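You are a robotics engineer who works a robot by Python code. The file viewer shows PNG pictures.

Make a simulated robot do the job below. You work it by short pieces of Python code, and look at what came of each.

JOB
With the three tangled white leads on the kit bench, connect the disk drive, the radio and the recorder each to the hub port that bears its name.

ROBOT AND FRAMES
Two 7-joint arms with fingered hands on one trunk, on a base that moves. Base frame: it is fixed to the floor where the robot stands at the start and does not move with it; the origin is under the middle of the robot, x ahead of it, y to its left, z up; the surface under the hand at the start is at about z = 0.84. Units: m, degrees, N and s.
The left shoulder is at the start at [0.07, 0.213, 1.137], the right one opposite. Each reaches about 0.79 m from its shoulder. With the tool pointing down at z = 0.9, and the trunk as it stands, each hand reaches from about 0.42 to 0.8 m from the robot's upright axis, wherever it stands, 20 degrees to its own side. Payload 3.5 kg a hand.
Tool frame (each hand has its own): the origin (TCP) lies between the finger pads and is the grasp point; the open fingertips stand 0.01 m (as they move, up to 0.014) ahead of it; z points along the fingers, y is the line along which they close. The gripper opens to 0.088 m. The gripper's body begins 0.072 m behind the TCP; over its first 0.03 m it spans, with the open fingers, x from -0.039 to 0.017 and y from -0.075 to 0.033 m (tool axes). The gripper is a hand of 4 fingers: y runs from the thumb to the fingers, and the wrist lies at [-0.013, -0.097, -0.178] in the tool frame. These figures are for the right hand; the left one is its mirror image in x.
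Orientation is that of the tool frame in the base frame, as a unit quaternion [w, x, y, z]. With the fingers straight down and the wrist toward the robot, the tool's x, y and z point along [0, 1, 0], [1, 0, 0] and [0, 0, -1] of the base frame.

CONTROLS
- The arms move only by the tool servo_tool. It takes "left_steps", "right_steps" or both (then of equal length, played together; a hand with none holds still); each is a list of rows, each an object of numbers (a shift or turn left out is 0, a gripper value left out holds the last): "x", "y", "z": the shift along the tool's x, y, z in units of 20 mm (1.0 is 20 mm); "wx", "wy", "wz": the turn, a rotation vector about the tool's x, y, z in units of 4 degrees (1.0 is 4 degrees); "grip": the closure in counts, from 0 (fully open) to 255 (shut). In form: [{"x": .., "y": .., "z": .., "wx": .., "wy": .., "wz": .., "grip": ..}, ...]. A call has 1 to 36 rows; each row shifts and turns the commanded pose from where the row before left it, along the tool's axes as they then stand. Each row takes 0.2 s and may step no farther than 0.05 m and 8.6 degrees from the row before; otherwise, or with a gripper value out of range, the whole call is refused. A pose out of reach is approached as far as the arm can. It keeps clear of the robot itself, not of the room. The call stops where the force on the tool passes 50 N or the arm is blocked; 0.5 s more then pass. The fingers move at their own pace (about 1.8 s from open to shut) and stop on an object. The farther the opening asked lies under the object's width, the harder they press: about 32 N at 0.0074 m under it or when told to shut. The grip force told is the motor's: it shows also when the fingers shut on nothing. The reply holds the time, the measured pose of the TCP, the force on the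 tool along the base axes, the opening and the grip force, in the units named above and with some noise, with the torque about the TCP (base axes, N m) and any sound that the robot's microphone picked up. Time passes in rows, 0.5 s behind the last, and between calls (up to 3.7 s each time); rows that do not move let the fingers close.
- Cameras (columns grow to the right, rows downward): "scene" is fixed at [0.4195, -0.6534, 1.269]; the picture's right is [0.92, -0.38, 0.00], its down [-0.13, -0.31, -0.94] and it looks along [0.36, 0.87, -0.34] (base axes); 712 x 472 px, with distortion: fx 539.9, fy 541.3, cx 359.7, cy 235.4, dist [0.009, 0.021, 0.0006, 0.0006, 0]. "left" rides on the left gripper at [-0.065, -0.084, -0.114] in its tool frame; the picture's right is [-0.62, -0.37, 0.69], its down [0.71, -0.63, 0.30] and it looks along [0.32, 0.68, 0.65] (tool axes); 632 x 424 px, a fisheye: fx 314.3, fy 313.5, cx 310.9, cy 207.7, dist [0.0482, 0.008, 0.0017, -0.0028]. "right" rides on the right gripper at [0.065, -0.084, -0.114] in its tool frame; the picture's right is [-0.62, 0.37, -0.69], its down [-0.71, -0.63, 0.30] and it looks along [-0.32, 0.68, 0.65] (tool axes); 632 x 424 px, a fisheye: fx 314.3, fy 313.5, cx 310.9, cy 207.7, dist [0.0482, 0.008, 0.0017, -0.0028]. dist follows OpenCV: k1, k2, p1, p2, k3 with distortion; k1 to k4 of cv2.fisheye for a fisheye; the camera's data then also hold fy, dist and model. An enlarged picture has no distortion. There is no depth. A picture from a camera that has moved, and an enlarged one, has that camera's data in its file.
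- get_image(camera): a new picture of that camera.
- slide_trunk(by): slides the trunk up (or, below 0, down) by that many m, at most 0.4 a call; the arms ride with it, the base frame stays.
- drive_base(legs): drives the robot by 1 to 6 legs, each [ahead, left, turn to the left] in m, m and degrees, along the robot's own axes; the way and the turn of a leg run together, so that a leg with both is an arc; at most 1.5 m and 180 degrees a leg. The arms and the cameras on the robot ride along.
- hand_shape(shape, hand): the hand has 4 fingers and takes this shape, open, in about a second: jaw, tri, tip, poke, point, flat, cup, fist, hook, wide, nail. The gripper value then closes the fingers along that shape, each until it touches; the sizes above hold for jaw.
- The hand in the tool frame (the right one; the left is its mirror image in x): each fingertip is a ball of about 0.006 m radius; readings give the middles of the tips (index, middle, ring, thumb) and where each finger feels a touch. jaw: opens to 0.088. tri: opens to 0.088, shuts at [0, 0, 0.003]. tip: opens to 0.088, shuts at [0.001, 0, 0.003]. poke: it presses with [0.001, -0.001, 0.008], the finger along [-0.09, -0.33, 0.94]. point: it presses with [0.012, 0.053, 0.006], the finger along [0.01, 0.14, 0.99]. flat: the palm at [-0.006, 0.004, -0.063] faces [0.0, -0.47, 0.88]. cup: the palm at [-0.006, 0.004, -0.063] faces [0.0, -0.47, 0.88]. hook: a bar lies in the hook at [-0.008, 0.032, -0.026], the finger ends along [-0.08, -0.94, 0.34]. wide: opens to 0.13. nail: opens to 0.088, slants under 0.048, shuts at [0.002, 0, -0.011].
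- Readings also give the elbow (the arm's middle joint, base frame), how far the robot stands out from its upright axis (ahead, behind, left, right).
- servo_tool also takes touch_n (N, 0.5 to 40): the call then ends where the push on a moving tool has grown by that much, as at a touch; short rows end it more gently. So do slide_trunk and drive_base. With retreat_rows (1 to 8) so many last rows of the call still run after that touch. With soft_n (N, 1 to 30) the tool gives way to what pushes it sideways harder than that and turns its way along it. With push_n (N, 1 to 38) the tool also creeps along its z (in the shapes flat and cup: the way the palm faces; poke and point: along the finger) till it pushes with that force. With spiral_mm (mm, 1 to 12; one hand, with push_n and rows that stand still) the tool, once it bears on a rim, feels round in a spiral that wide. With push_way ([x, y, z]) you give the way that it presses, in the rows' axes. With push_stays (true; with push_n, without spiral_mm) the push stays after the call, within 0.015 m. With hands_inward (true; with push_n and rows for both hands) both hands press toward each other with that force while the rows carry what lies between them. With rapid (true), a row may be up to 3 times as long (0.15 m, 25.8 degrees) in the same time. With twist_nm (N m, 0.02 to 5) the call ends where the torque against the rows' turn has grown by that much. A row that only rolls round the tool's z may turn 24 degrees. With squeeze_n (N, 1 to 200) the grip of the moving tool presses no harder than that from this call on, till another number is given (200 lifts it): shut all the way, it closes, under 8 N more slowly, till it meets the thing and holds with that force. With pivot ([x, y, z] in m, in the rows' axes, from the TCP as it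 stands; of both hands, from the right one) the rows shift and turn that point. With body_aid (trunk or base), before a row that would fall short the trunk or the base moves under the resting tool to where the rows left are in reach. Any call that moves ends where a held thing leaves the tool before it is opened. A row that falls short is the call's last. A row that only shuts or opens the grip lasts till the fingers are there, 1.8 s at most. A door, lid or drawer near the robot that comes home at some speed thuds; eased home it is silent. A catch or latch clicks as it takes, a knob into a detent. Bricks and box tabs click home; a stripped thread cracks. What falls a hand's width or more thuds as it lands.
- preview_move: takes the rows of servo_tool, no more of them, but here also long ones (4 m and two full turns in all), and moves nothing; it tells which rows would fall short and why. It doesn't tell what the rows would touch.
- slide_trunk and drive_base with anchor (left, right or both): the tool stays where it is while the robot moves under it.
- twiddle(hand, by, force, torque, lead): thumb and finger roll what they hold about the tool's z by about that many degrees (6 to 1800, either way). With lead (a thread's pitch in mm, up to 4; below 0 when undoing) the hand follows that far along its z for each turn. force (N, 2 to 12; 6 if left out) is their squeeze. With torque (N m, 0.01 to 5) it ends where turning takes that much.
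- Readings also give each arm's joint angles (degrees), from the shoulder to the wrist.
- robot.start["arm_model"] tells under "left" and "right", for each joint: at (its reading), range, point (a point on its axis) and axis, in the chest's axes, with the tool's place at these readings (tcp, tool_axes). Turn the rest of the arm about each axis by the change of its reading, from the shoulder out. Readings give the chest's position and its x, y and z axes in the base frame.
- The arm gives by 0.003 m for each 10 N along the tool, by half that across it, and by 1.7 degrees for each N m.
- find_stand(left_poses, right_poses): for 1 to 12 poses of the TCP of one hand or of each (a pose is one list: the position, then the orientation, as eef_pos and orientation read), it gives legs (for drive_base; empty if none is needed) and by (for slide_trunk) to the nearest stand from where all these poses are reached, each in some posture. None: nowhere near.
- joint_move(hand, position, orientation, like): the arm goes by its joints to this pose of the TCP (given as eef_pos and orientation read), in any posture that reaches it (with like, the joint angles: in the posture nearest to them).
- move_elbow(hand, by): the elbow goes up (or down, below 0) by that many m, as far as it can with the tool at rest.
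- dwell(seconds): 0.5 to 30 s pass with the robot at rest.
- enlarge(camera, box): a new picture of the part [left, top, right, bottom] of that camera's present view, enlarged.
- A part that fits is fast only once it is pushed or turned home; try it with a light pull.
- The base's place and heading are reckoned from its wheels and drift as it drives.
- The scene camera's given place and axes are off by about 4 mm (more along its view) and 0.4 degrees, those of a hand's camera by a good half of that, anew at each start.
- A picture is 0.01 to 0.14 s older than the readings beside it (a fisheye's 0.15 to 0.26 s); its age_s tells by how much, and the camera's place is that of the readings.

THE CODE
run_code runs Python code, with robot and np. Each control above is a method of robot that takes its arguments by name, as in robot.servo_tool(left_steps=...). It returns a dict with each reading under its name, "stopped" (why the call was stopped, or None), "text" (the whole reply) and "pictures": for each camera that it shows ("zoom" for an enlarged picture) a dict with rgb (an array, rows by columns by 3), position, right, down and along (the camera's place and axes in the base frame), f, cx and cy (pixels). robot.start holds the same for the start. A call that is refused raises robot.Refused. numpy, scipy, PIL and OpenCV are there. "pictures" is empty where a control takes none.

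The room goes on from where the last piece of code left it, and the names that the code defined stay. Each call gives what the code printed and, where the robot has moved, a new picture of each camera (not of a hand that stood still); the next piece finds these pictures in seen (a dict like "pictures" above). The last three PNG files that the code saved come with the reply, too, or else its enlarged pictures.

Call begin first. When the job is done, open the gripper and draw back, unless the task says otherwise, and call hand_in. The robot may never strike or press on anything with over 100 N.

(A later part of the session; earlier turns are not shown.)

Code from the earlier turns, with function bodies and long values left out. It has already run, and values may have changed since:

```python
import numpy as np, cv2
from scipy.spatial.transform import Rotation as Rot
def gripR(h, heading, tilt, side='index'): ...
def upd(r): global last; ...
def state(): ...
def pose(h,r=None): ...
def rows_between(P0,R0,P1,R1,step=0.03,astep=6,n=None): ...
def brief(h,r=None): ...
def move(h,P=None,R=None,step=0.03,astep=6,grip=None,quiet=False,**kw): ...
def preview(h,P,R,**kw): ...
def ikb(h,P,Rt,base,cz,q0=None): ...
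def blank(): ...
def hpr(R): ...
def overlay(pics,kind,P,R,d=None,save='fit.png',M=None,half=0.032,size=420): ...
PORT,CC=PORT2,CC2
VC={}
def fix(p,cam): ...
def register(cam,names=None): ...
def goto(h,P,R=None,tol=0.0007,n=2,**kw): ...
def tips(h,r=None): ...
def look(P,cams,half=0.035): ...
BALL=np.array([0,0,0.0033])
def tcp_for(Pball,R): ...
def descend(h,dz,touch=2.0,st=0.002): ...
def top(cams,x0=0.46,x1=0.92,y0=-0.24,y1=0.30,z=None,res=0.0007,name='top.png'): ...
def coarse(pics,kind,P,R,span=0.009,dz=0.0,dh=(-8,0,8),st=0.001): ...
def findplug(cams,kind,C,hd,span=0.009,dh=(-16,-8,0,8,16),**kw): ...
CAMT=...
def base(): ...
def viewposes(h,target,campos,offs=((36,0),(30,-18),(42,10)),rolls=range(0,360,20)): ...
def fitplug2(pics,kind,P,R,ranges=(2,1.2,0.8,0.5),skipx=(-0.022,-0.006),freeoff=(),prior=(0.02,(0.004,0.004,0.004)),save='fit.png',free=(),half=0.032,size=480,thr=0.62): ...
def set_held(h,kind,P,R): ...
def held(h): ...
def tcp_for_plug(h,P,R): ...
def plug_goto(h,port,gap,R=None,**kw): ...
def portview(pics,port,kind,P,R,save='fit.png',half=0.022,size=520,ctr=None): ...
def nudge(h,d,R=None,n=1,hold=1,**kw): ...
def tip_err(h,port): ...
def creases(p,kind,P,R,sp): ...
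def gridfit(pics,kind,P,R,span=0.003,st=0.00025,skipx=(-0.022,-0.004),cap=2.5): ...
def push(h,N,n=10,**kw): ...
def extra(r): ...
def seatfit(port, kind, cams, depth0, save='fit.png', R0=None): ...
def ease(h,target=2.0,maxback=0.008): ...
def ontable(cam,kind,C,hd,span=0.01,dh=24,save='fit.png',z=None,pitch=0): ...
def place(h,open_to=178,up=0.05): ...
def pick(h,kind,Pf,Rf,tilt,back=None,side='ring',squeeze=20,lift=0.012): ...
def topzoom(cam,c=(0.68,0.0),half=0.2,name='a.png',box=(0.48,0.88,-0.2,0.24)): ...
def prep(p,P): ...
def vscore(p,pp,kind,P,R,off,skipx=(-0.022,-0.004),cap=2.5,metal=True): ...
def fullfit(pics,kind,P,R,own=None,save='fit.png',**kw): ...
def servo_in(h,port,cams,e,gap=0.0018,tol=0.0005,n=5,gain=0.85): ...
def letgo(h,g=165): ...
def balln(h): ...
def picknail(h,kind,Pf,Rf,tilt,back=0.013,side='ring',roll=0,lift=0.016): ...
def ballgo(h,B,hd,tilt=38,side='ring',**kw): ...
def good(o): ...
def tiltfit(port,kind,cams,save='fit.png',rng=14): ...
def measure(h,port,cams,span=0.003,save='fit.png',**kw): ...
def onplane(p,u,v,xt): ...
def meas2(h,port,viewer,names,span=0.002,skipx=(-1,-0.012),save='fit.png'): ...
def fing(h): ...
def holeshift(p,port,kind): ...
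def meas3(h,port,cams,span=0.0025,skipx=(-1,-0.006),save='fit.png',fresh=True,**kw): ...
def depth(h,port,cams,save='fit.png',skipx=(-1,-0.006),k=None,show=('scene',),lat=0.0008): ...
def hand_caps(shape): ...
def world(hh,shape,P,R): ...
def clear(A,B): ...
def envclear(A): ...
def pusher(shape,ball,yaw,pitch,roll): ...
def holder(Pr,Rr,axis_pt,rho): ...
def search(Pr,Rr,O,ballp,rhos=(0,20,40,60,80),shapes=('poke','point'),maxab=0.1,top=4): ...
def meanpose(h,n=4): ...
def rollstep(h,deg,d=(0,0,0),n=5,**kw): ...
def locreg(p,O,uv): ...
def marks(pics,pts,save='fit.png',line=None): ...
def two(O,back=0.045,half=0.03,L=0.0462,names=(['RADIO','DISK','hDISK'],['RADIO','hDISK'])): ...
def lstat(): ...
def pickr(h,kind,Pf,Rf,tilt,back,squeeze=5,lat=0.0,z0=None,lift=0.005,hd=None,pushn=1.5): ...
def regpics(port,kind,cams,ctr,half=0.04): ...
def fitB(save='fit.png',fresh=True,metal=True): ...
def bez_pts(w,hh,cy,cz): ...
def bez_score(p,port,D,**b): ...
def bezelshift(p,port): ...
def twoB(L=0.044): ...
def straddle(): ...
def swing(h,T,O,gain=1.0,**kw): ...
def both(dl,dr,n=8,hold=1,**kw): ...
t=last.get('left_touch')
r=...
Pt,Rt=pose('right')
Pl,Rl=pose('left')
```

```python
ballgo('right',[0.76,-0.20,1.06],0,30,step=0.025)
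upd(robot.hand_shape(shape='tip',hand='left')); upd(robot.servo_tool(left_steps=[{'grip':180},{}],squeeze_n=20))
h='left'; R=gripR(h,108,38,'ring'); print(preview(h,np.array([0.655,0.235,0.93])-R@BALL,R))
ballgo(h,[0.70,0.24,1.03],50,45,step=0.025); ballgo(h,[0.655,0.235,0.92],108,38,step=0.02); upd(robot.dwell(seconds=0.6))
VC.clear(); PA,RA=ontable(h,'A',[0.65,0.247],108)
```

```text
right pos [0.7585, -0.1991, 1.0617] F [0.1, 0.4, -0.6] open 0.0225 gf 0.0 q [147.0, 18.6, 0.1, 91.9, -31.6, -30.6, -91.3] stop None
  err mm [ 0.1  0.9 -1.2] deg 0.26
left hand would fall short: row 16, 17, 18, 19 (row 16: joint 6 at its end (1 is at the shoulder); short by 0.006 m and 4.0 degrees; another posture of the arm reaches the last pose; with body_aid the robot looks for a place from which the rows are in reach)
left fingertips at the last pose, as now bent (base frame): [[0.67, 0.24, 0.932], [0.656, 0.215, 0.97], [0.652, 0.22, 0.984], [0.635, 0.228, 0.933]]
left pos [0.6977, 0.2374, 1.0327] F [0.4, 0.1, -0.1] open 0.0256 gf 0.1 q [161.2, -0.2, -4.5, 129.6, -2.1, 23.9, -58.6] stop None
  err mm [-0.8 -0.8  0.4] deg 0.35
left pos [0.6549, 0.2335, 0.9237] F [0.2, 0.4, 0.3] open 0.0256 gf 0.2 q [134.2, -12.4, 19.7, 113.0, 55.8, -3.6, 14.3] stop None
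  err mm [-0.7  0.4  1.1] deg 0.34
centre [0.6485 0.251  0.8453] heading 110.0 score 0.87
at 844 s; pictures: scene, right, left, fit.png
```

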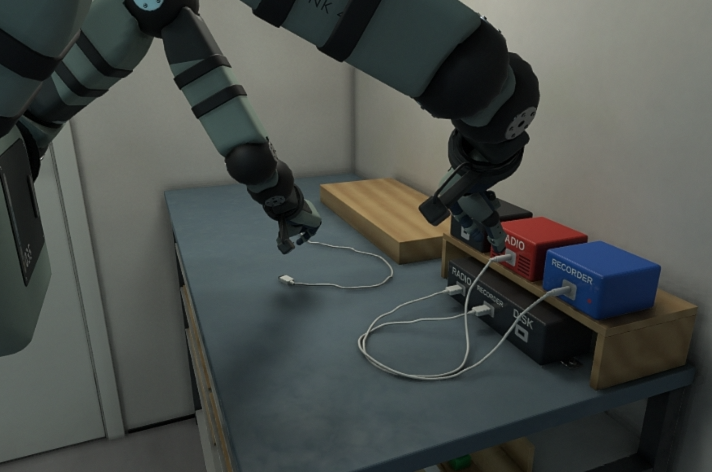

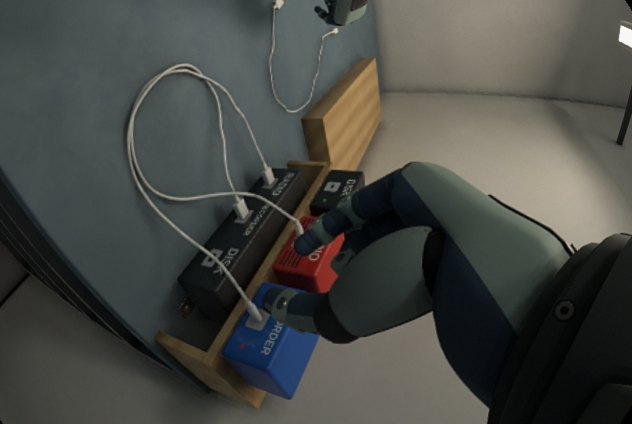

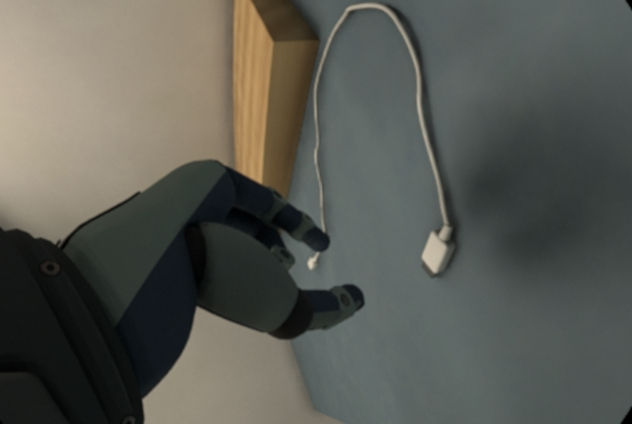

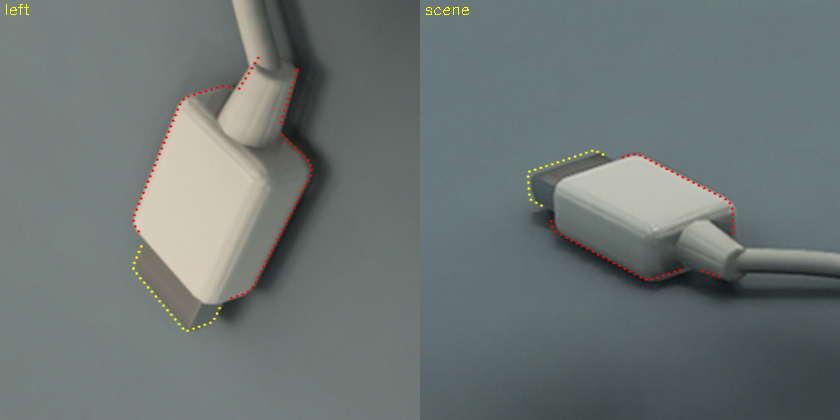

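```python
ok=pick(h,'A',PA,RA,45,back=0.0148,squeeze=20,lift=0.012); fing(h)
```

```text
left pos [0.6496, 0.2468, 0.857] F [-0.1, 0.2, -0.1] open 0.0256 gf 0.0 q [117.3, -12.8, 19.7, 104.1, 66.4, 0.2, 15.1] stop None
  err mm [-0.4 -0.2 -3.1] deg 0.46
left pos [0.6495, 0.248, 0.8485] F [-0.3, -1.0, 0.8] open 0.0268 gf 0.1 q [115.7, -13.1, 19.1, 103.2, 66.2, 0.8, 15.6] stop stopped in row 7 (left hand): the force on the tool changed by as much as was asked; the commanded pose now lies on the row's line, as far along as the tool got
 touch [[-0.0033, 0.0193, 0.0102], None, None, None]  tips z [0.8462 0.8472]
left pos [0.6491, 0.2484, 0.8486] F [0.1, 0.0, 2.3] open 0.0127 gf 8.6 q [115.7, -13.0, 19.0, 103.2, 66.2, 0.8, 15.7] stop None
left pos [0.6504, 0.2482, 0.8626] F [0.1, 0.3, -0.7] open 0.0143 gf 9.1 q [118.1, -12.6, 19.7, 104.7, 66.2, 0.0, 15.0] stop None
  err mm [ 1.3 -0.2  2. ] deg 0.16
left pos [0.6506, 0.2479, 0.863] F [-0.8, 0.1, -0.8] open 0.0143 gf 9.2 q [118.2, -12.7, 19.7, 104.7, 66.2, 0.0, 15.0] stop None
 touch [[-0.0012, 0.0081, 0.0027], None, None, [-0.0011, -0.0088, 0.0011]]
   gf 9.2 open 0.0143 index [-1.  10.4  3.5] thumb [ -0.7 -13.2   1.6] touch [[-1.2, 8.1, 2.7], None, None, [-1.1, -8.8, 1.1]] F [0.07, 0.09, -0.08]
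at 853 s; pictures: scene, left, fit.png
```

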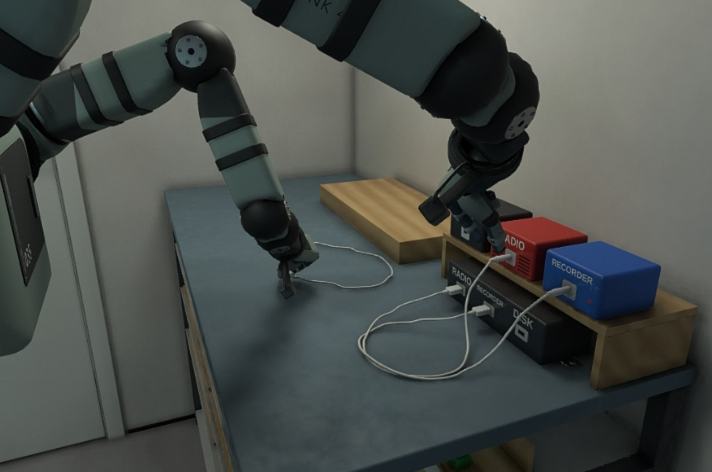

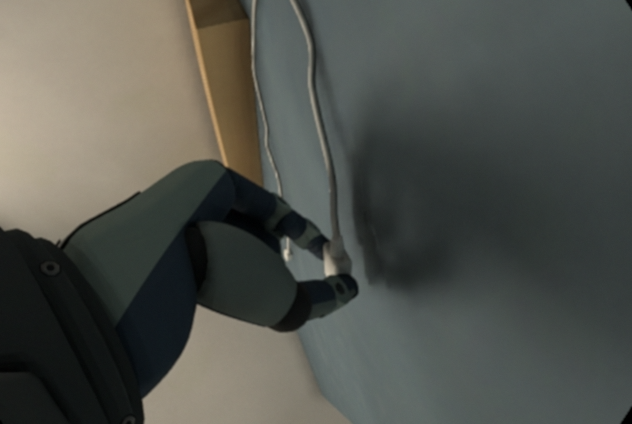

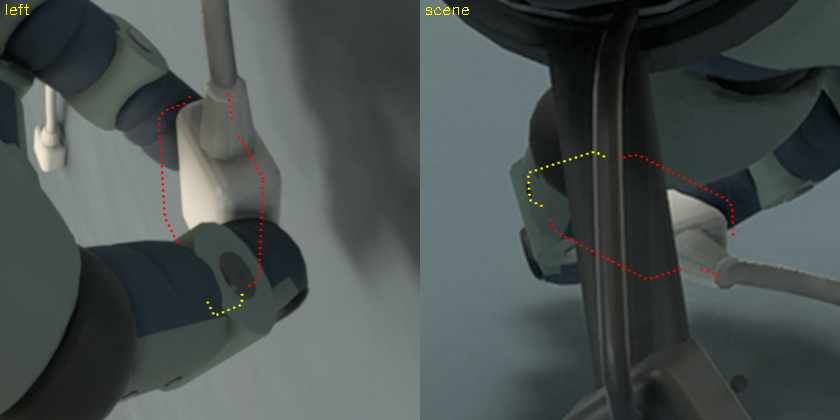

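```python
import inspect
print(state() if callable(state) else state)
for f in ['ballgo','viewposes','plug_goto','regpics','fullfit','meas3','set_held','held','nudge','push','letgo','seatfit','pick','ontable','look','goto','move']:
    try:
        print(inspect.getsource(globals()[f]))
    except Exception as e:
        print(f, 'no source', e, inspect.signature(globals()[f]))
```

```text
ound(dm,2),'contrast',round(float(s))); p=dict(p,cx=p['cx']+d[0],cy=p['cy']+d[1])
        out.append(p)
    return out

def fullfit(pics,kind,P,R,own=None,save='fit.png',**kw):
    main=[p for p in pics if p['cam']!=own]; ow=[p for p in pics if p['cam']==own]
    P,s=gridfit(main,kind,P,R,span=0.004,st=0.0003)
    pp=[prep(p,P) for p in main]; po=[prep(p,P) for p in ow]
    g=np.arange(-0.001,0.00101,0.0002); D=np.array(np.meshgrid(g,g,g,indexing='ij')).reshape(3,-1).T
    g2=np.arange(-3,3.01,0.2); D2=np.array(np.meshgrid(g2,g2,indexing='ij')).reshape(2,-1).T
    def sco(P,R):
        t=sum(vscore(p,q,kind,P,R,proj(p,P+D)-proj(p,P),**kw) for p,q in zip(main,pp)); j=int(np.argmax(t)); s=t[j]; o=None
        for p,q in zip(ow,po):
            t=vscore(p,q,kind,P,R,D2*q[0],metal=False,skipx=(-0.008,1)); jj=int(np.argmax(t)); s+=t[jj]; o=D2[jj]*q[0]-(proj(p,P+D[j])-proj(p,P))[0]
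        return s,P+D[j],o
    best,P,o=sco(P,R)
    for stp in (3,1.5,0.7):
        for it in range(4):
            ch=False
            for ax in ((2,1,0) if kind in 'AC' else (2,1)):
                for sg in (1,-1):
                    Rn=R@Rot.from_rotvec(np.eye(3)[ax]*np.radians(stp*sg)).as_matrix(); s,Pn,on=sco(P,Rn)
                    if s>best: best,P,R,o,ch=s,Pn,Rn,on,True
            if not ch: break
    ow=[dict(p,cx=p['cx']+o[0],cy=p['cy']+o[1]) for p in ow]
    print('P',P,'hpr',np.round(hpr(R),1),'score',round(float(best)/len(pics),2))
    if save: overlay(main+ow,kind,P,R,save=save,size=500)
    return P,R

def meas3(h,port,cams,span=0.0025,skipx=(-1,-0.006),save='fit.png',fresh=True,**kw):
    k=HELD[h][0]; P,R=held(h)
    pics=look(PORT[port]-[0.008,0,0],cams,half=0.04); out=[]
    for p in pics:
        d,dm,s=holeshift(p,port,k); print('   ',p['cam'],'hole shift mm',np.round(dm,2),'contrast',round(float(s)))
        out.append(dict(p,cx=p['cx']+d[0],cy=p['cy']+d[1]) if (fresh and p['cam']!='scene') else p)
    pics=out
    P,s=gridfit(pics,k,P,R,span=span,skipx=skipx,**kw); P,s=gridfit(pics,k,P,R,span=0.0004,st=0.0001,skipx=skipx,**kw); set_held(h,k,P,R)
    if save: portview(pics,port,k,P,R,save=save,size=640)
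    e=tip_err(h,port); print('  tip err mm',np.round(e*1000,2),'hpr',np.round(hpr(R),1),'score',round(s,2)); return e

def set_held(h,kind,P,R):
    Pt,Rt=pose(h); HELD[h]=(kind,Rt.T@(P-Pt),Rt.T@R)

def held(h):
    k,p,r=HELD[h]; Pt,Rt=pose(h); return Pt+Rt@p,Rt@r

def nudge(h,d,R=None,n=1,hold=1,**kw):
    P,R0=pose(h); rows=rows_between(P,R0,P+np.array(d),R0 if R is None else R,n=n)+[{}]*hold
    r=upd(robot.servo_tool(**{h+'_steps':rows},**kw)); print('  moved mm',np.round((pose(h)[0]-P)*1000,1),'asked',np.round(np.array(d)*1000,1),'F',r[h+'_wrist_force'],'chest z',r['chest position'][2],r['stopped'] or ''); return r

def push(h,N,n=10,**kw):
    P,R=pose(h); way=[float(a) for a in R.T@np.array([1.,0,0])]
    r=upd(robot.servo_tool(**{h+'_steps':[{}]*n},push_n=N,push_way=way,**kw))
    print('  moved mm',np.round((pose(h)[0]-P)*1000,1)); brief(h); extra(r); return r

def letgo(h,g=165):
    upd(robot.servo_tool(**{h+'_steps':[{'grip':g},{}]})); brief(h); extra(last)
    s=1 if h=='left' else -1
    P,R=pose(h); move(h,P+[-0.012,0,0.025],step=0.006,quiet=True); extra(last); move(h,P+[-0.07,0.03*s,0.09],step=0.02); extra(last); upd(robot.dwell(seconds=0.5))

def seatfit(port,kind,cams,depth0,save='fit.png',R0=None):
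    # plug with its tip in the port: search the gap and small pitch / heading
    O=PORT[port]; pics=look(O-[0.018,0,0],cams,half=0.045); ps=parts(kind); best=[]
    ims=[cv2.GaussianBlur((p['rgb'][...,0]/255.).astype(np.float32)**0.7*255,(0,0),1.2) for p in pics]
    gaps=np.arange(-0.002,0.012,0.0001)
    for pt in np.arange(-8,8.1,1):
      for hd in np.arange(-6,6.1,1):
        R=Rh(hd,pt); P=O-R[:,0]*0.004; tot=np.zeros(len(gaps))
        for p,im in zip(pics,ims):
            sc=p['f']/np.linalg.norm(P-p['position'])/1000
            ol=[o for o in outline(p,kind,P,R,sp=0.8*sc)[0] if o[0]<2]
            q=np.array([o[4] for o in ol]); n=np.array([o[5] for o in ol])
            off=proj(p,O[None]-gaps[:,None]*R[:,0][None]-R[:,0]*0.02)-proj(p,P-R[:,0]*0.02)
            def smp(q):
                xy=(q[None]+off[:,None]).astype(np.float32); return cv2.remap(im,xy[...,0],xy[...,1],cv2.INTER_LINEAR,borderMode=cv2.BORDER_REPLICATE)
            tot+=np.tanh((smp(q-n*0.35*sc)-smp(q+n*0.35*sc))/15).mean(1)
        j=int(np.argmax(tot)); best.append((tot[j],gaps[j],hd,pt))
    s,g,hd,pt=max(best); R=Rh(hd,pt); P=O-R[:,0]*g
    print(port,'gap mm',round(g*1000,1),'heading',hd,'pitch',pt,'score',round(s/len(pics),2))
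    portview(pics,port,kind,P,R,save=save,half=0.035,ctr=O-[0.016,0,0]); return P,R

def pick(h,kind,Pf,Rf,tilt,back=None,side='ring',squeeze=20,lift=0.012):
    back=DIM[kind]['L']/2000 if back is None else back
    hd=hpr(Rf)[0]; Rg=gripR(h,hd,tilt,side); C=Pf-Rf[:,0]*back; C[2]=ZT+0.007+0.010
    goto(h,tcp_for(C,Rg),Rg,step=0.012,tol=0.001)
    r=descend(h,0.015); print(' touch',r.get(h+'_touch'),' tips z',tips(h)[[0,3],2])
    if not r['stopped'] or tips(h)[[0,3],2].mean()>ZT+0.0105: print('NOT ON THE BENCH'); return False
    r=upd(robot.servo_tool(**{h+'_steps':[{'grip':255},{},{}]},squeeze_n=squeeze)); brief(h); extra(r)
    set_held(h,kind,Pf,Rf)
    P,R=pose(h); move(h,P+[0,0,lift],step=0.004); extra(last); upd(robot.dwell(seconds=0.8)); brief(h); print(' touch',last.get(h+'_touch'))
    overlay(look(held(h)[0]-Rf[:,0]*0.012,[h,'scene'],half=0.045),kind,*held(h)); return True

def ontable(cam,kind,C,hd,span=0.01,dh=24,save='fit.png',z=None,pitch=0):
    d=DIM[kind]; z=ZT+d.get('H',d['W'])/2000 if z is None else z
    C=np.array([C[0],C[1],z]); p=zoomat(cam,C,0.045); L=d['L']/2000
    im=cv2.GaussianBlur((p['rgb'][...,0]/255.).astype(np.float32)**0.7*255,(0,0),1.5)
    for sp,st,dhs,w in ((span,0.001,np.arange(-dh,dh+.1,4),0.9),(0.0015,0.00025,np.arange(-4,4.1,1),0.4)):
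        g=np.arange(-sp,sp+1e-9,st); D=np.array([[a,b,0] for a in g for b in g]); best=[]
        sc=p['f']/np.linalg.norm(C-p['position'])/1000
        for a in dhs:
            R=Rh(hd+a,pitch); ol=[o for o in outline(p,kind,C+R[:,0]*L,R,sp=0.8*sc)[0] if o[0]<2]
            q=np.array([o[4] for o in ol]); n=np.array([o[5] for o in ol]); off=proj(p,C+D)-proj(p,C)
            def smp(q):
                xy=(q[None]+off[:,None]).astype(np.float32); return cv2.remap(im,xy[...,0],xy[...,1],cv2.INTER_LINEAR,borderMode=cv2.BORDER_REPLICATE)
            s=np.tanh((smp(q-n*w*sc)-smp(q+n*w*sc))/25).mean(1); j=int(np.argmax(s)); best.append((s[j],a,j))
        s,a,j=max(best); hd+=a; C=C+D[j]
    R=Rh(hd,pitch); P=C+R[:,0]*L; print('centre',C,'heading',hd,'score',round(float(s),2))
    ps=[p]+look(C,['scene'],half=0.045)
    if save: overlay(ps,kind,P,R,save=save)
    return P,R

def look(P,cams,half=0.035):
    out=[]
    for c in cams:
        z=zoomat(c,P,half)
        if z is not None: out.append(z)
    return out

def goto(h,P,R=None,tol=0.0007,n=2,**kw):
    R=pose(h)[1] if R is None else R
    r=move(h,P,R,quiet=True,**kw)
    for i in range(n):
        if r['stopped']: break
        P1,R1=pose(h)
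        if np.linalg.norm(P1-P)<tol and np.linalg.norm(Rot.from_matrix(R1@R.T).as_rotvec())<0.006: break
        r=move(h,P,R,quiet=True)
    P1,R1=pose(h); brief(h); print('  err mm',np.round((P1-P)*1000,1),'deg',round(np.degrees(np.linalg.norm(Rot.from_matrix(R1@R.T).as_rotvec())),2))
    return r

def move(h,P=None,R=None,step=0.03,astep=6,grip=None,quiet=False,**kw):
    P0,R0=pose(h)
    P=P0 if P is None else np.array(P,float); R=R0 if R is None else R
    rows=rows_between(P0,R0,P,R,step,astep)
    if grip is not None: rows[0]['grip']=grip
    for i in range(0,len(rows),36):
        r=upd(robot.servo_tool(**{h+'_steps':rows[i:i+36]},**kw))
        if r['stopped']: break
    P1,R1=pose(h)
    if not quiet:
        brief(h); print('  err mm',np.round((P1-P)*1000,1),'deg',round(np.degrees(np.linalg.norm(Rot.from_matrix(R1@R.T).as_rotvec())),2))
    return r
at 853 s; pictures: scene
```

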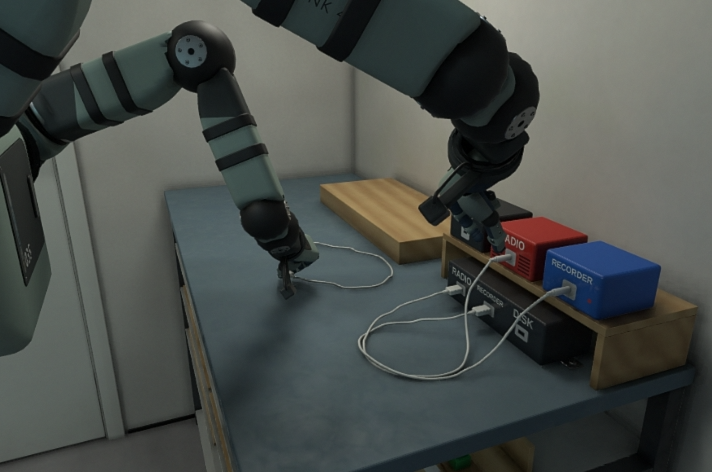

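```python
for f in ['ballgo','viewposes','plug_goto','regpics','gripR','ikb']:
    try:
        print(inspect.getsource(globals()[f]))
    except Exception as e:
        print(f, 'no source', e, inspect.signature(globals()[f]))
brief('left'); brief('right'); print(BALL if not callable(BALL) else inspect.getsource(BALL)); print(held('left')[0], hpr(held('left')[1]))
```

```text
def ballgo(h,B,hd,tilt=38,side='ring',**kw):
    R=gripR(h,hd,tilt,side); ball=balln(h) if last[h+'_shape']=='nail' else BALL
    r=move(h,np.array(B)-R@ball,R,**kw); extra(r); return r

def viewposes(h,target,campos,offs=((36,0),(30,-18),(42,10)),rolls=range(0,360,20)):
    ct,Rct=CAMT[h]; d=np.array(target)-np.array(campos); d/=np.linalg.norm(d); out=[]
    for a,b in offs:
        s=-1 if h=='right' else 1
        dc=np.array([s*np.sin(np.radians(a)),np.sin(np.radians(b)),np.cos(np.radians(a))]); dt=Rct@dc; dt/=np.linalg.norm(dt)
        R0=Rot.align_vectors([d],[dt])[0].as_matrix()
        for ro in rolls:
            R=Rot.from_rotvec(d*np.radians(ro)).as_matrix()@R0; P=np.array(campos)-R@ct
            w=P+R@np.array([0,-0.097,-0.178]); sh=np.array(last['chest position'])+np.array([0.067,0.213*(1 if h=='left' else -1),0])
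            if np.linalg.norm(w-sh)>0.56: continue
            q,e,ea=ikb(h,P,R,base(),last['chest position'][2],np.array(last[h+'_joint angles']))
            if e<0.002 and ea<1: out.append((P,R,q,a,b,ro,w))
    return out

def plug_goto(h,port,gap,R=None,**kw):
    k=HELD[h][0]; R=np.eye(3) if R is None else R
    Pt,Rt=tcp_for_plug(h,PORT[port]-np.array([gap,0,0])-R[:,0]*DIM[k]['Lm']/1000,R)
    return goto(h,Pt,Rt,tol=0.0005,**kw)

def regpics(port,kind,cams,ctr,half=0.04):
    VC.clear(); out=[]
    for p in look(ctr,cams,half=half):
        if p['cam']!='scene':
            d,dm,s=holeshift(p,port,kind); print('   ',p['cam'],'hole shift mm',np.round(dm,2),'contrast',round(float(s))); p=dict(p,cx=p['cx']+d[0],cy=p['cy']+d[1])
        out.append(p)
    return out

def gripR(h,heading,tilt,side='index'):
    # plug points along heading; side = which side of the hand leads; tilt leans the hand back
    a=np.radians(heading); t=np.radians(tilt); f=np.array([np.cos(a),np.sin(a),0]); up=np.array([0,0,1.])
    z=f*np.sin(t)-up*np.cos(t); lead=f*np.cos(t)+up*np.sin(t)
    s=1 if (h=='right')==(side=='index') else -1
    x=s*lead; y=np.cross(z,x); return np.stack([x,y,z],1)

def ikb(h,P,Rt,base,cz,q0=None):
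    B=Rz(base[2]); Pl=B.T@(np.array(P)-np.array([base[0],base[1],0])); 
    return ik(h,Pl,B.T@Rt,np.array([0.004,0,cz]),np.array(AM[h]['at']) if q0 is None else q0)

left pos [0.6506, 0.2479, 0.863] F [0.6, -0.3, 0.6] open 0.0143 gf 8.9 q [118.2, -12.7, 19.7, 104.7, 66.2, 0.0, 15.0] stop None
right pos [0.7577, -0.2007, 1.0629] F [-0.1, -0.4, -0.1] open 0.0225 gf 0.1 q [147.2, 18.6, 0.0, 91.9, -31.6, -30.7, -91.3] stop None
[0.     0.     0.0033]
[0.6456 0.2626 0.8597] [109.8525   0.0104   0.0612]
at 853 s; pictures: none, as the robot has not moved
```

```python
tg=PORT['hDISK']-[0.012,0,0]
for cp in [(0.825,-0.20,1.15),(0.82,-0.22,1.08),(0.83,-0.25,1.02),(0.80,-0.27,1.0)]:
    vs=viewposes('right',tg,cp,offs=((36,0),(25,0)),rolls=range(0,360,15))
    print(cp)
    for P,R,q,a,b,ro,w in vs: print('  ',a,ro,'tcp',np.round(P,3),'wrist',np.round(w,3),'q',np.round(q))
print(last['right_joint angles'])
R=gripR('left',0,45,'ring'); 
for B in [(0.76,0.1,0.90),(0.76,-0.111,0.90),(0.873,-0.111,0.871),(0.885,-0.111,0.871)]:
    P=np.array(B)-R@BALL
    print(B,ikb('left',P,R,base(),last['chest position'][2],np.array(last['left_joint angles'])), 'wrist',P+R@np.array([0.013,-0.097,-0.178]),'cam',P+R@CAMT['left'][0])
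```

```text
(0.825, -0.2, 1.15)
   36 0 tcp [ 0.77  -0.125  1.025] wrist [ 0.767 -0.183  1.219] q [ 123.   -3.   -9.   50.  -64.  -69. -164.]
   36 15 tcp [ 0.781 -0.107  1.033] wrist [ 0.778 -0.173  1.225] q [ 121.    1.    5.   46.  -52.  -76. -155.]
   36 30 tcp [ 0.797 -0.092  1.041] wrist [ 0.791 -0.168  1.229] q [ 118.    2.   16.   40.  -39.  -81. -149.]
   36 255 tcp [ 0.84  -0.245  1.002] wrist [ 0.786 -0.27   1.196] q [123.  12.  19.  55.  27. -43.  11.]
   36 270 tcp [ 0.818 -0.239  0.999] wrist [ 0.774 -0.262  1.196] q [126.  12.  21.  62.  33. -43.  24.]
   36 285 tcp [ 0.799 -0.227  0.999] wrist [ 0.764 -0.25   1.197] q [128.  12.  23.  66.  38. -44.  38.]
   36 300 tcp [ 0.782 -0.21   1.   ] wrist [ 0.757 -0.237  1.2  ] q [129.  11.  26.  68.  44. -47.  51.]
   36 345 tcp [ 0.764 -0.146  1.017] wrist [ 0.759 -0.194  1.214] q [ 120.   -6.  -25.   45.  -80.  -59. -168.]
   25 15 tcp [ 0.794 -0.134  1.012] wrist [ 0.751 -0.188  1.203] q [ 120.  -17.  -45.   53.  -79.  -32. -168.]
   25 30 tcp [ 0.801 -0.12   1.019] wrist [ 0.76  -0.174  1.21 ] q [ 126.  -10.  -19.   57.  -58.  -51. -165.]
   25 45 tcp [ 0.812 -0.109  1.025] wrist [ 0.773 -0.162  1.216] q [ 123.   -6.   -8.   49.  -52.  -60. -150.]
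   25 60 tcp [ 0.826 -0.101  1.03 ] wrist [ 0.788 -0.155  1.222] q [ 119.   -3.    4.   41.  -40.  -70. -143.]
   25 285 tcp [ 0.833 -0.215  0.995] wrist [ 0.785 -0.277  1.182] q [121.  17.  26.  57.  24. -45.  17.]
   25 300 tcp [ 0.818 -0.207  0.994] wrist [ 0.77  -0.267  1.182] q [124.  18.  28.  65.  29. -41.  31.]
   25 315 tcp [ 0.806 -0.195  0.995] wrist [ 0.758 -0.254  1.184] q [127.  18.  30.  70.  33. -39.  46.]
(0.82, -0.22, 1.08)
   36 0 tcp [ 0.773 -0.127  0.964] wrist [ 0.756 -0.214  1.146] q [ 117.   -9.  -30.   55.  -75.  -38. -168.]
   36 15 tcp [ 0.783 -0.11   0.976] wrist [ 0.767 -0.206  1.154] q [ 119.   -1.   -9.   55.  -60.  -52. -161.]
   36 30 tcp [ 0.798 -0.096  0.988] wrist [ 0.779 -0.201  1.16 ] q [ 116.    4.    4.   49.  -53.  -60. -148.]
   36 45 tcp [ 0.817 -0.087  0.998] wrist [ 0.794 -0.199  1.166] q [ 112.    7.   17.   43.  -42.  -66. -141.]
   36 240 tcp [ 0.87  -0.243  0.934] wrist [ 0.794 -0.302  1.112] q [111.  20.  27.  51.  13. -33.  -2.]
   36 255 tcp [ 0.848 -0.241  0.928] wrist [ 0.779 -0.297  1.111] q [114.  21.  26.  60.  18. -31.  12.]
   36 270 tcp [ 0.826 -0.234  0.925] wrist [ 0.767 -0.288  1.111] q [117.  21.  26.  66.  23. -30.  26.]
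   36 285 tcp [ 0.806 -0.222  0.925] wrist [ 0.756 -0.278  1.113] q [120.  21.  27.  71.  27. -31.  40.]
   36 300 tcp [ 0.789 -0.206  0.928] wrist [ 0.749 -0.265  1.118] q [121.  21.  29.  75.  32. -33.  55.]
   25 30 tcp [ 0.808 -0.116  0.964] wrist [ 0.754 -0.2    1.141] q [ 121.  -10.  -22.   64.  -57.  -33. -168.]
   25 45 tcp [ 0.819 -0.107  0.973] wrist [ 0.767 -0.191  1.149] q [ 120.   -5.  -12.   58.  -51.  -42. -154.]
   25 60 tcp [ 0.833 -0.101  0.98 ] wrist [ 0.782 -0.186  1.157] q [ 116.   -1.   -2.   49.  -46.  -51. -141.]
   25 75 tcp [ 0.849 -0.099  0.986] wrist [ 0.799 -0.185  1.163] q [ 111.    2.   11.   39.  -36.  -61. -133.]
   25 270 tcp [ 0.85  -0.213  0.927] wrist [ 0.791 -0.306  1.098] q [108.  23.  33.  53.  12. -38.   7.]
   25 285 tcp [ 0.835 -0.207  0.925] wrist [ 0.774 -0.298  1.096] q [112.  25.  32.  62.  15. -33.  21.]
   25 300 tcp [ 0.82  -0.198  0.926] wrist [ 0.76  -0.288  1.097] q [115.  26.  32.  70.  19. -29.  36.]
   25 315 tcp [ 0.809 -0.186  0.928] wrist [ 0.748 -0.274  1.101] q [118.  26.  34.  75.  23. -28.  51.]
(0.83, -0.25, 1.02)
   36 15 tcp [ 0.784 -0.127  0.936] wrist [ 0.768 -0.261  1.087] q [ 106.    4.  -18.   45.  -77.  -38. -168.]
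   36 30 tcp [ 0.795 -0.114  0.952] wrist [ 0.779 -0.256  1.096] q [ 107.   11.    5.   47.  -62.  -54. -163.]
   36 45 tcp [ 0.81  -0.105  0.966] wrist [ 0.792 -0.253  1.104] q [ 104.   15.   21.   43.  -51.  -63. -155.]
   36 285 tcp [ 0.832 -0.221  0.867] wrist [ 0.775 -0.323  1.032] q [102.  28.  37.  57.  14. -34.  25.]
   36 300 tcp [ 0.812 -0.209  0.871] wrist [ 0.765 -0.313  1.038] q [105.  29.  37.  63.  19. -34.  39.]
   25 30 tcp [ 0.813 -0.123  0.931] wrist [ 0.759 -0.251  1.078] q [ 108.   -5.  -34.   52.  -75.  -15. -168.]
   25 45 tcp [ 0.823 -0.115  0.942] wrist [ 0.77  -0.244  1.09 ] q [ 112.    4.   -8.   54.  -58.  -35. -164.]
   25 60 tcp [ 0.836 -0.11   0.952] wrist [ 0.785 -0.239  1.1  ] q [ 108.    8.    4.   46.  -53.  -46. -150.]
   25 75 tcp [ 0.851 -0.108  0.959] wrist [ 0.801 -0.238  1.107] q [ 104.   11.   19.   38.  -41.  -57. -143.]
   25 300 tcp [ 0.836 -0.192  0.875] wrist [ 0.777 -0.325  1.017] q [ 96.  30.  45.  54.   9. -36.  26.]
   25 315 tcp [ 0.823 -0.182  0.88 ] wrist [ 0.764 -0.314  1.022] q [100.  32.  44.  63.  11. -33.  41.]
(0.8, -0.27, 1.0)
   36 30 tcp [ 0.788 -0.121  0.955] wrist [ 0.746 -0.28   1.074] q [ 113.   12.   -3.   62.  -64.  -35. -166.]
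   36 45 tcp [ 0.804 -0.117  0.971] wrist [ 0.759 -0.281  1.082] q [ 109.   16.    7.   55.  -63.  -41. -149.]
   36 60 tcp [ 0.824 -0.117  0.984] wrist [ 0.773 -0.284  1.087] q [ 104.   20.   21.   48.  -56.  -49. -137.]
   36 75 tcp [ 0.845 -0.121  0.993] wrist [ 0.787 -0.29   1.089] q [  99.   23.   37.   42.  -46.  -56. -129.]
   36 240 tcp [ 0.875 -0.24   0.867] wrist [ 0.773 -0.358  0.996] q [ 90.  32.  46.  45.  -7. -29.  -6.]
   36 255 tcp [ 0.854 -0.236  0.858] wrist [ 0.759 -0.352  0.994] q [ 94.  34.  41.  55.  -3. -25.   7.]
   36 270 tcp [ 0.833 -0.228  0.854] wrist [ 0.746 -0.344  0.995] q [ 98.  35.  39.  63.   1. -23.  21.]
   36 285 tcp [ 0.812 -0.217  0.854] wrist [ 0.734 -0.335  0.999] q [102.  36.  37.  70.   5. -22.  35.]
   25 30 tcp [ 0.806 -0.129  0.934] wrist [ 0.728 -0.27   1.058] q [ 109.   -8.  -39.   65.  -78.    2. -168.]
   25 45 tcp [ 0.817 -0.125  0.947] wrist [ 0.74  -0.266  1.07 ] q [ 116.    7.   -7.   68.  -56.  -23. -166.]
   25 60 tcp [ 0.83  -0.123  0.957] wrist [ 0.755 -0.266  1.08 ] q [ 113.   10.   -1.   60.  -55.  -29. -149.]
   25 75 tcp [ 0.845 -0.125  0.965] wrist [ 0.772 -0.268  1.088] q [ 109.   14.    9.   51.  -52.  -38. -134.]
   25 90 tcp [ 0.861 -0.13   0.969] wrist [ 0.788 -0.274  1.091] q [ 103.   18.   24.   42.  -43.  -48. -125.]
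   25 270 tcp [ 0.848 -0.207  0.866] wrist [ 0.765 -0.353  0.98 ] q [ 87.  34.  52.  50.  -6. -34.   7.]
   25 285 tcp [ 0.833 -0.2    0.865] wrist [ 0.749 -0.344  0.98 ] q [ 91.  37.  47.  60.  -5. -28.  22.]
   25 300 tcp [ 0.819 -0.19   0.868] wrist [ 0.735 -0.333  0.984] q [ 96.  38.  44.  68.  -3. -24.  37.]
[147.2, 18.6, 0.0, 91.9, -31.6, -30.7, -91.3]
(0.76, 0.1, 0.9) (array([ 123.6398,   18.7478,    9.901 ,  102.4394,  -28.6797,    8.335 ,
       -117.4339]), np.float64(1.3621570811718022e-05), np.float64(0.03838306083272021)) wrist [0.641  0.197  1.0374] cam [0.6311 0.184  0.937 ]
(0.76, -0.111, 0.9) (array([123.1349, -19.    ,  15.8866,  88.3296, -17.2673,  18.8813,
       -80.4794]), np.float64(8.387157061691175e-06), np.float64(0.03135404426574105)) wrist [ 0.641  -0.014   1.0374] cam [ 0.6311 -0.027   0.937 ]
(0.873, -0.111, 0.871) (array([ 97.7701, -19.    ,   3.6574,  41.4601, -21.7214,  -3.6893,
       -74.6785]), np.float64(1.9784940333015513e-05), np.float64(0.027278695506337117)) wrist [ 0.754  -0.014   1.0084] cam [ 0.7441 -0.027   0.908 ]
(0.885, -0.111, 0.871) (array([ 92.7787, -19.    ,   0.9183,  31.3432, -22.8193,  -8.38  ,
       -71.895 ]), np.float64(3.6601700070715175e-05), np.float64(0.03847389383452338)) wrist [ 0.766  -0.014   1.0084] cam [ 0.7561 -0.027   0.908 ]
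at 853 s; pictures: none, as the robot has not moved
```

```python
cp=(0.835,-0.178,1.115)
vs=viewposes('right',tg,cp,offs=((36,0),(30,0)),rolls=range(225,330,15))
for P,R,q,a,b,ro,w in vs: print('  ',a,ro,'tcp',np.round(P,3),'wrist',np.round(w,3),'q',np.round(q))
P0,R0=pose('right'); print(np.round(R0,2))
for P,R,q,a,b,ro,w in vs: print(a,ro,np.round(np.degrees(Rot.from_matrix(R0.T@R).as_rotvec())))
```

```text
36 255 tcp [ 0.846 -0.229  0.968] wrist [ 0.795 -0.245  1.164] q [118.   8.  20.  53.  29. -41.  14.]
   36 270 tcp [ 0.825 -0.221  0.966] wrist [ 0.783 -0.236  1.163] q [121.   9.  22.  59.  35. -41.  27.]
   36 285 tcp [ 0.805 -0.209  0.965] wrist [ 0.773 -0.225  1.165] q [123.   8.  24.  63.  40. -42.  40.]
   30 270 tcp [ 0.846 -0.214  0.964] wrist [ 0.797 -0.251  1.157] q [117.  11.  23.  52.  26. -42.  14.]
   30 285 tcp [ 0.828 -0.206  0.962] wrist [ 0.783 -0.242  1.156] q [120.  12.  25.  59.  32. -40.  27.]
   30 300 tcp [ 0.812 -0.194  0.962] wrist [ 0.772 -0.23   1.157] q [122.  12.  28.  65.  36. -39.  42.]
[[-0.87  0.    0.5 ]
 [-0.    1.   -0.  ]
 [-0.5  -0.   -0.87]]
36 255 [ 30.  46. 124.]
36 270 [ 32.  49. 138.]
36 285 [ 35.  51. 153.]
30 270 [ 27.  53. 122.]
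30 285 [ 28.  56. 137.]
30 300 [ 30.  58. 152.]
at 853 s; pictures: none, as the robot has not moved
```

```python
PV,RV=vs[1][0],vs[1][1]
Pup=np.array([0.76,-0.24,1.06])
print(preview('right',Pup,RV,step=0.03,astep=6))
```

```text
every row is in reach
right fingertips at the last pose, as now bent (base frame): [[0.772, -0.249, 1.049], [0.756, -0.259, 1.095], [0.745, -0.268, 1.1], [0.75, -0.226, 1.065]]
at 853 s; pictures: scene
```

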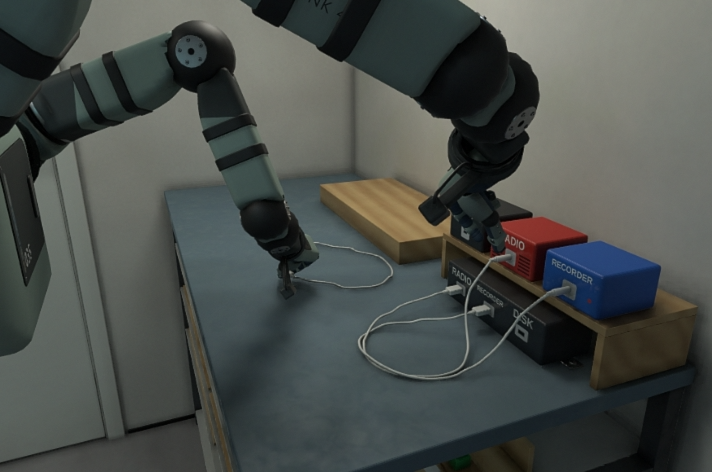

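```python
move('right',Pup,RV,step=0.03,astep=6); extra(last)
print(last['left_touch'] if 'left_touch' in last else None); brief('left')
goto('right',PV+[0,0,0.02],RV,step=0.02); extra(last)
upd(robot.dwell(seconds=0.5)); VC.clear()
print(last['chest position'], last['right_elbow'] if 'right_elbow' in last else [k for k in last if 'elbow' in k])
```

```text
right pos [0.7609, -0.2402, 1.0597] F [0.0, -0.4, 0.1] open 0.0225 gf 0.0 q [144.9, 11.1, 14.4, 82.1, 29.2, -43.0, 33.2] stop None
  err mm [ 0.9 -0.2 -0.3] deg 0.29
[[-0.0016, 0.0082, 0.003], None, None, [-0.0017, -0.0093, 0.0013]]
left pos [0.6506, 0.2481, 0.863] F [-0.6, -0.2, -0.5] open 0.0143 gf 9.0 q [118.2, -12.7, 19.8, 104.7, 66.2, 0.0, 15.0] stop None
right pos [0.824, -0.2236, 0.9856] F [-0.2, -0.2, 1.4] open 0.0225 gf 0.0 q [126.4, 6.3, 14.5, 63.3, 25.9, -43.5, 34.3] stop None
  err mm [-0.6 -2.2 -0.1] deg 0.26
[0.1783, -0.0199, 1.1341] [0.5, -0.259, 1.2876]
at 863 s; pictures: scene, right
```

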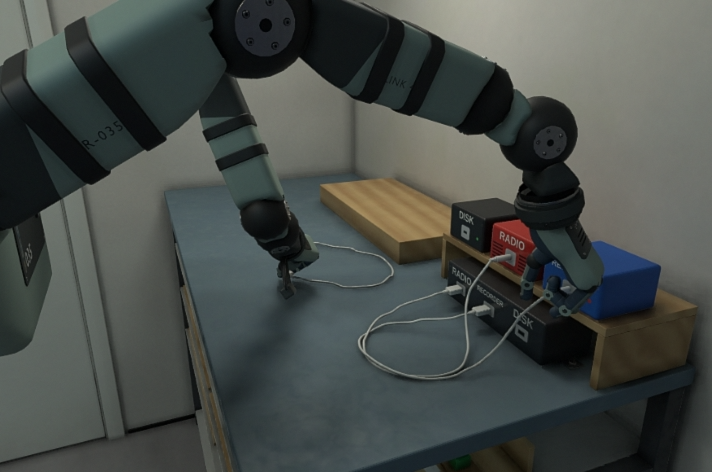

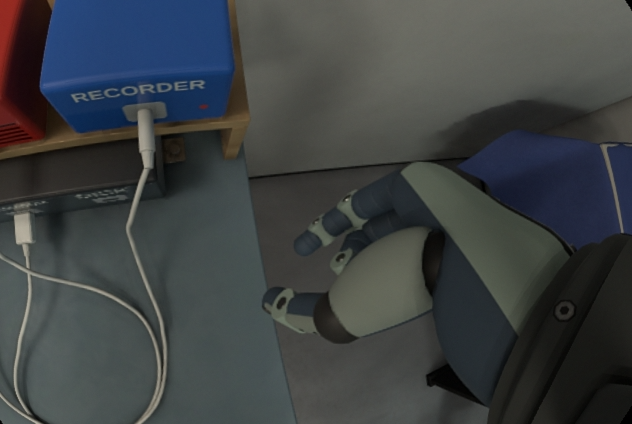

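```python
h='left'
ballgo(h,(0.66,0.235,0.95),100,45,step=0.012)
ballgo(h,(0.70,0.17,0.96),55,45,step=0.012,astep=4)
print(last['left_touch'])
upd(robot.dwell(seconds=0.5))
```

```text
left pos [0.6595, 0.2324, 0.9514] F [-0.7, -0.4, 0.6] open 0.0147 gf 9.0 q [135.7, -10.3, 24.7, 114.9, 63.4, 0.7, 6.0] stop None
  err mm [-0.9 -0.3 -0.9] deg 0.55
left pos [0.6987, 0.1681, 0.963] F [0.9, 0.0, -0.5] open 0.0154 gf 9.1 q [143.3, 2.3, 24.2, 126.9, 37.3, 33.5, -35.2] stop None
  err mm [0.  0.  0.7] deg 0.51
[[-0.0011, 0.0086, 0.0022], None, None, [-0.0005, -0.0091, 0.0016]]
at 869 s; pictures: scene, left
```

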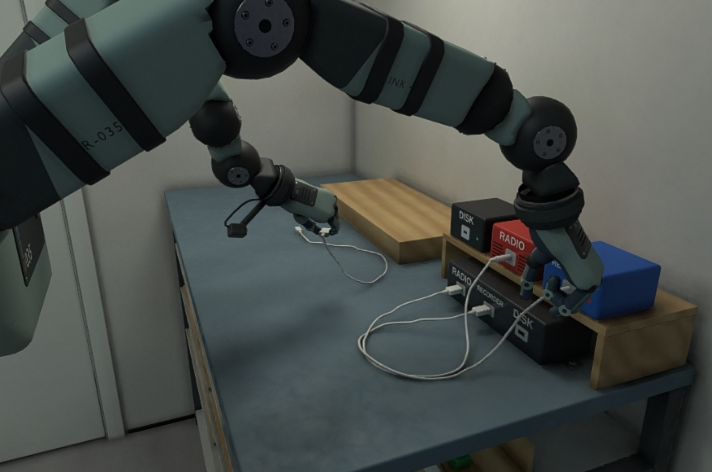

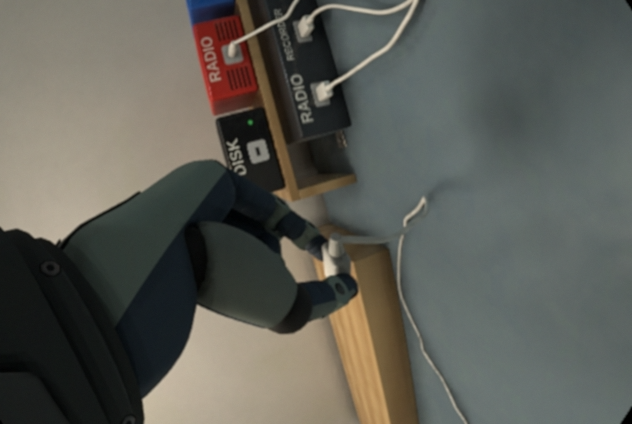

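```python
P,R=held('left')
overlay(look(P-R[:,0]*0.012,['left','scene'],half=0.045),'A',P,R,save='a.png')
ps=look(P-R[:,0]*0.012+[0,0.05,-0.06],['scene'],half=0.2)
from PIL import Image
Image.fromarray(ps[0]['rgb']).save('b.png')
```

```text
at 869 s; pictures: a.png, b.png
```

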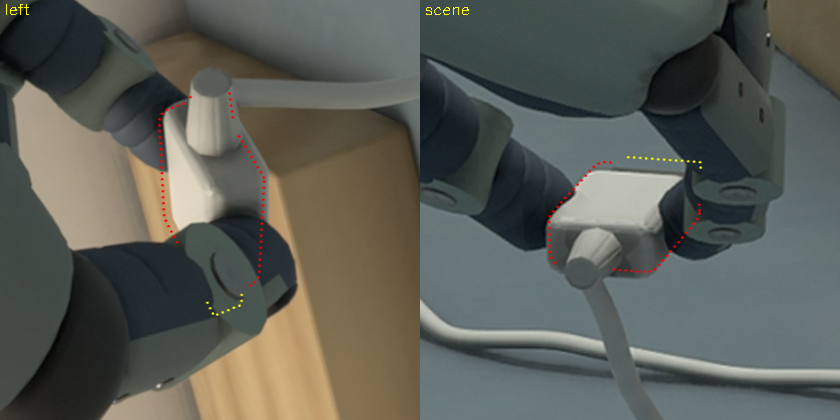

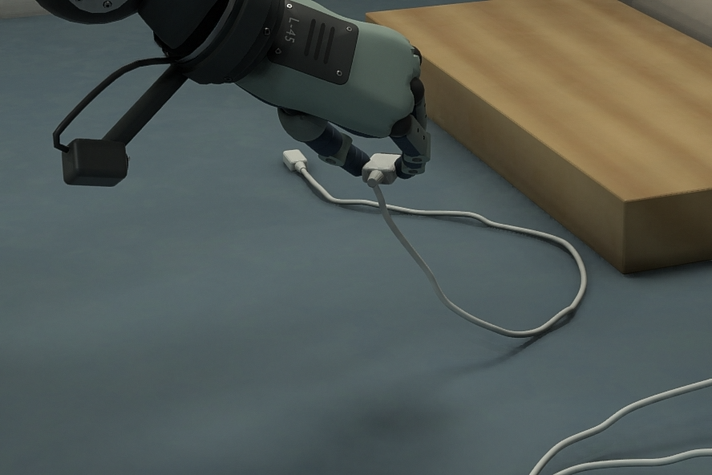

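```python
ballgo(h,(0.75,0.08,0.94),0,45,step=0.012,astep=4)
ballgo(h,(0.76,-0.02,0.92),0,45,step=0.012,astep=4)
print(last['left_touch'])
upd(robot.dwell(seconds=0.5))
```

```text
left pos [0.7472, 0.0815, 0.9417] F [0.0, -0.2, -0.5] open 0.0149 gf 8.4 q [131.1, 21.6, 15.6, 109.6, -20.2, 9.0, -116.6] stop None
  err mm [-0.5  1.5 -0.6] deg 0.37
left pos [0.7587, -0.0229, 0.9223] F [0.9, -0.5, 0.3] open 0.0148 gf 8.8 q [123.9, 7.1, 25.3, 101.1, -13.6, 15.5, -104.9] stop None
  err mm [ 1.  -2.9 -0. ] deg 0.23
[[0.0001, 0.0077, 0.0031], None, None, [0.0001, -0.0087, 0.002]]
at 875 s; pictures: scene, left
```

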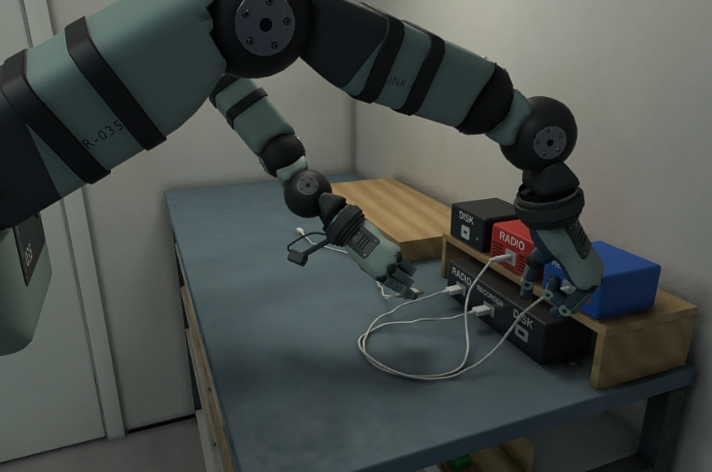

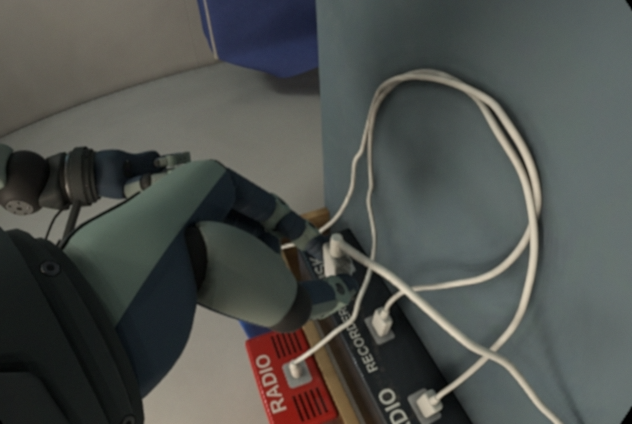

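```python
ballgo(h,(0.76,-0.111,0.905),0,45,step=0.012,astep=4)
ballgo(h,(0.815,-0.111,0.885),0,45,step=0.008,astep=4)
print(last['left_touch'])
upd(robot.dwell(seconds=0.5))
ps=look(np.array([0.84,-0.10,0.89]),['scene','right'],half=0.11)
Image.fromarray(np.hstack([cv2.resize(p['rgb'],(700,470)) for p in ps])).save('b.png')
```

```text
left pos [0.7559, -0.1095, 0.9061] F [-0.4, 0.2, -0.4] open 0.0148 gf 9.0 q [119.1, -5.2, 32.5, 91.8, -4.5, 17.8, -95.8] stop None
  err mm [-1.8  1.5 -1.2] deg 0.31
left pos [0.8145, -0.1115, 0.8875] F [0.1, -0.1, -0.3] open 0.0148 gf 8.9 q [110.5, -7.3, 29.4, 73.6, -7.5, 7.7, -96.9] stop None
  err mm [ 1.8 -0.5  0.2] deg 0.42
[[-0.0006, 0.0078, 0.0031], None, None, [-0.0003, -0.0098, 0.0014]]
at 880 s; pictures: scene, left, b.png
```

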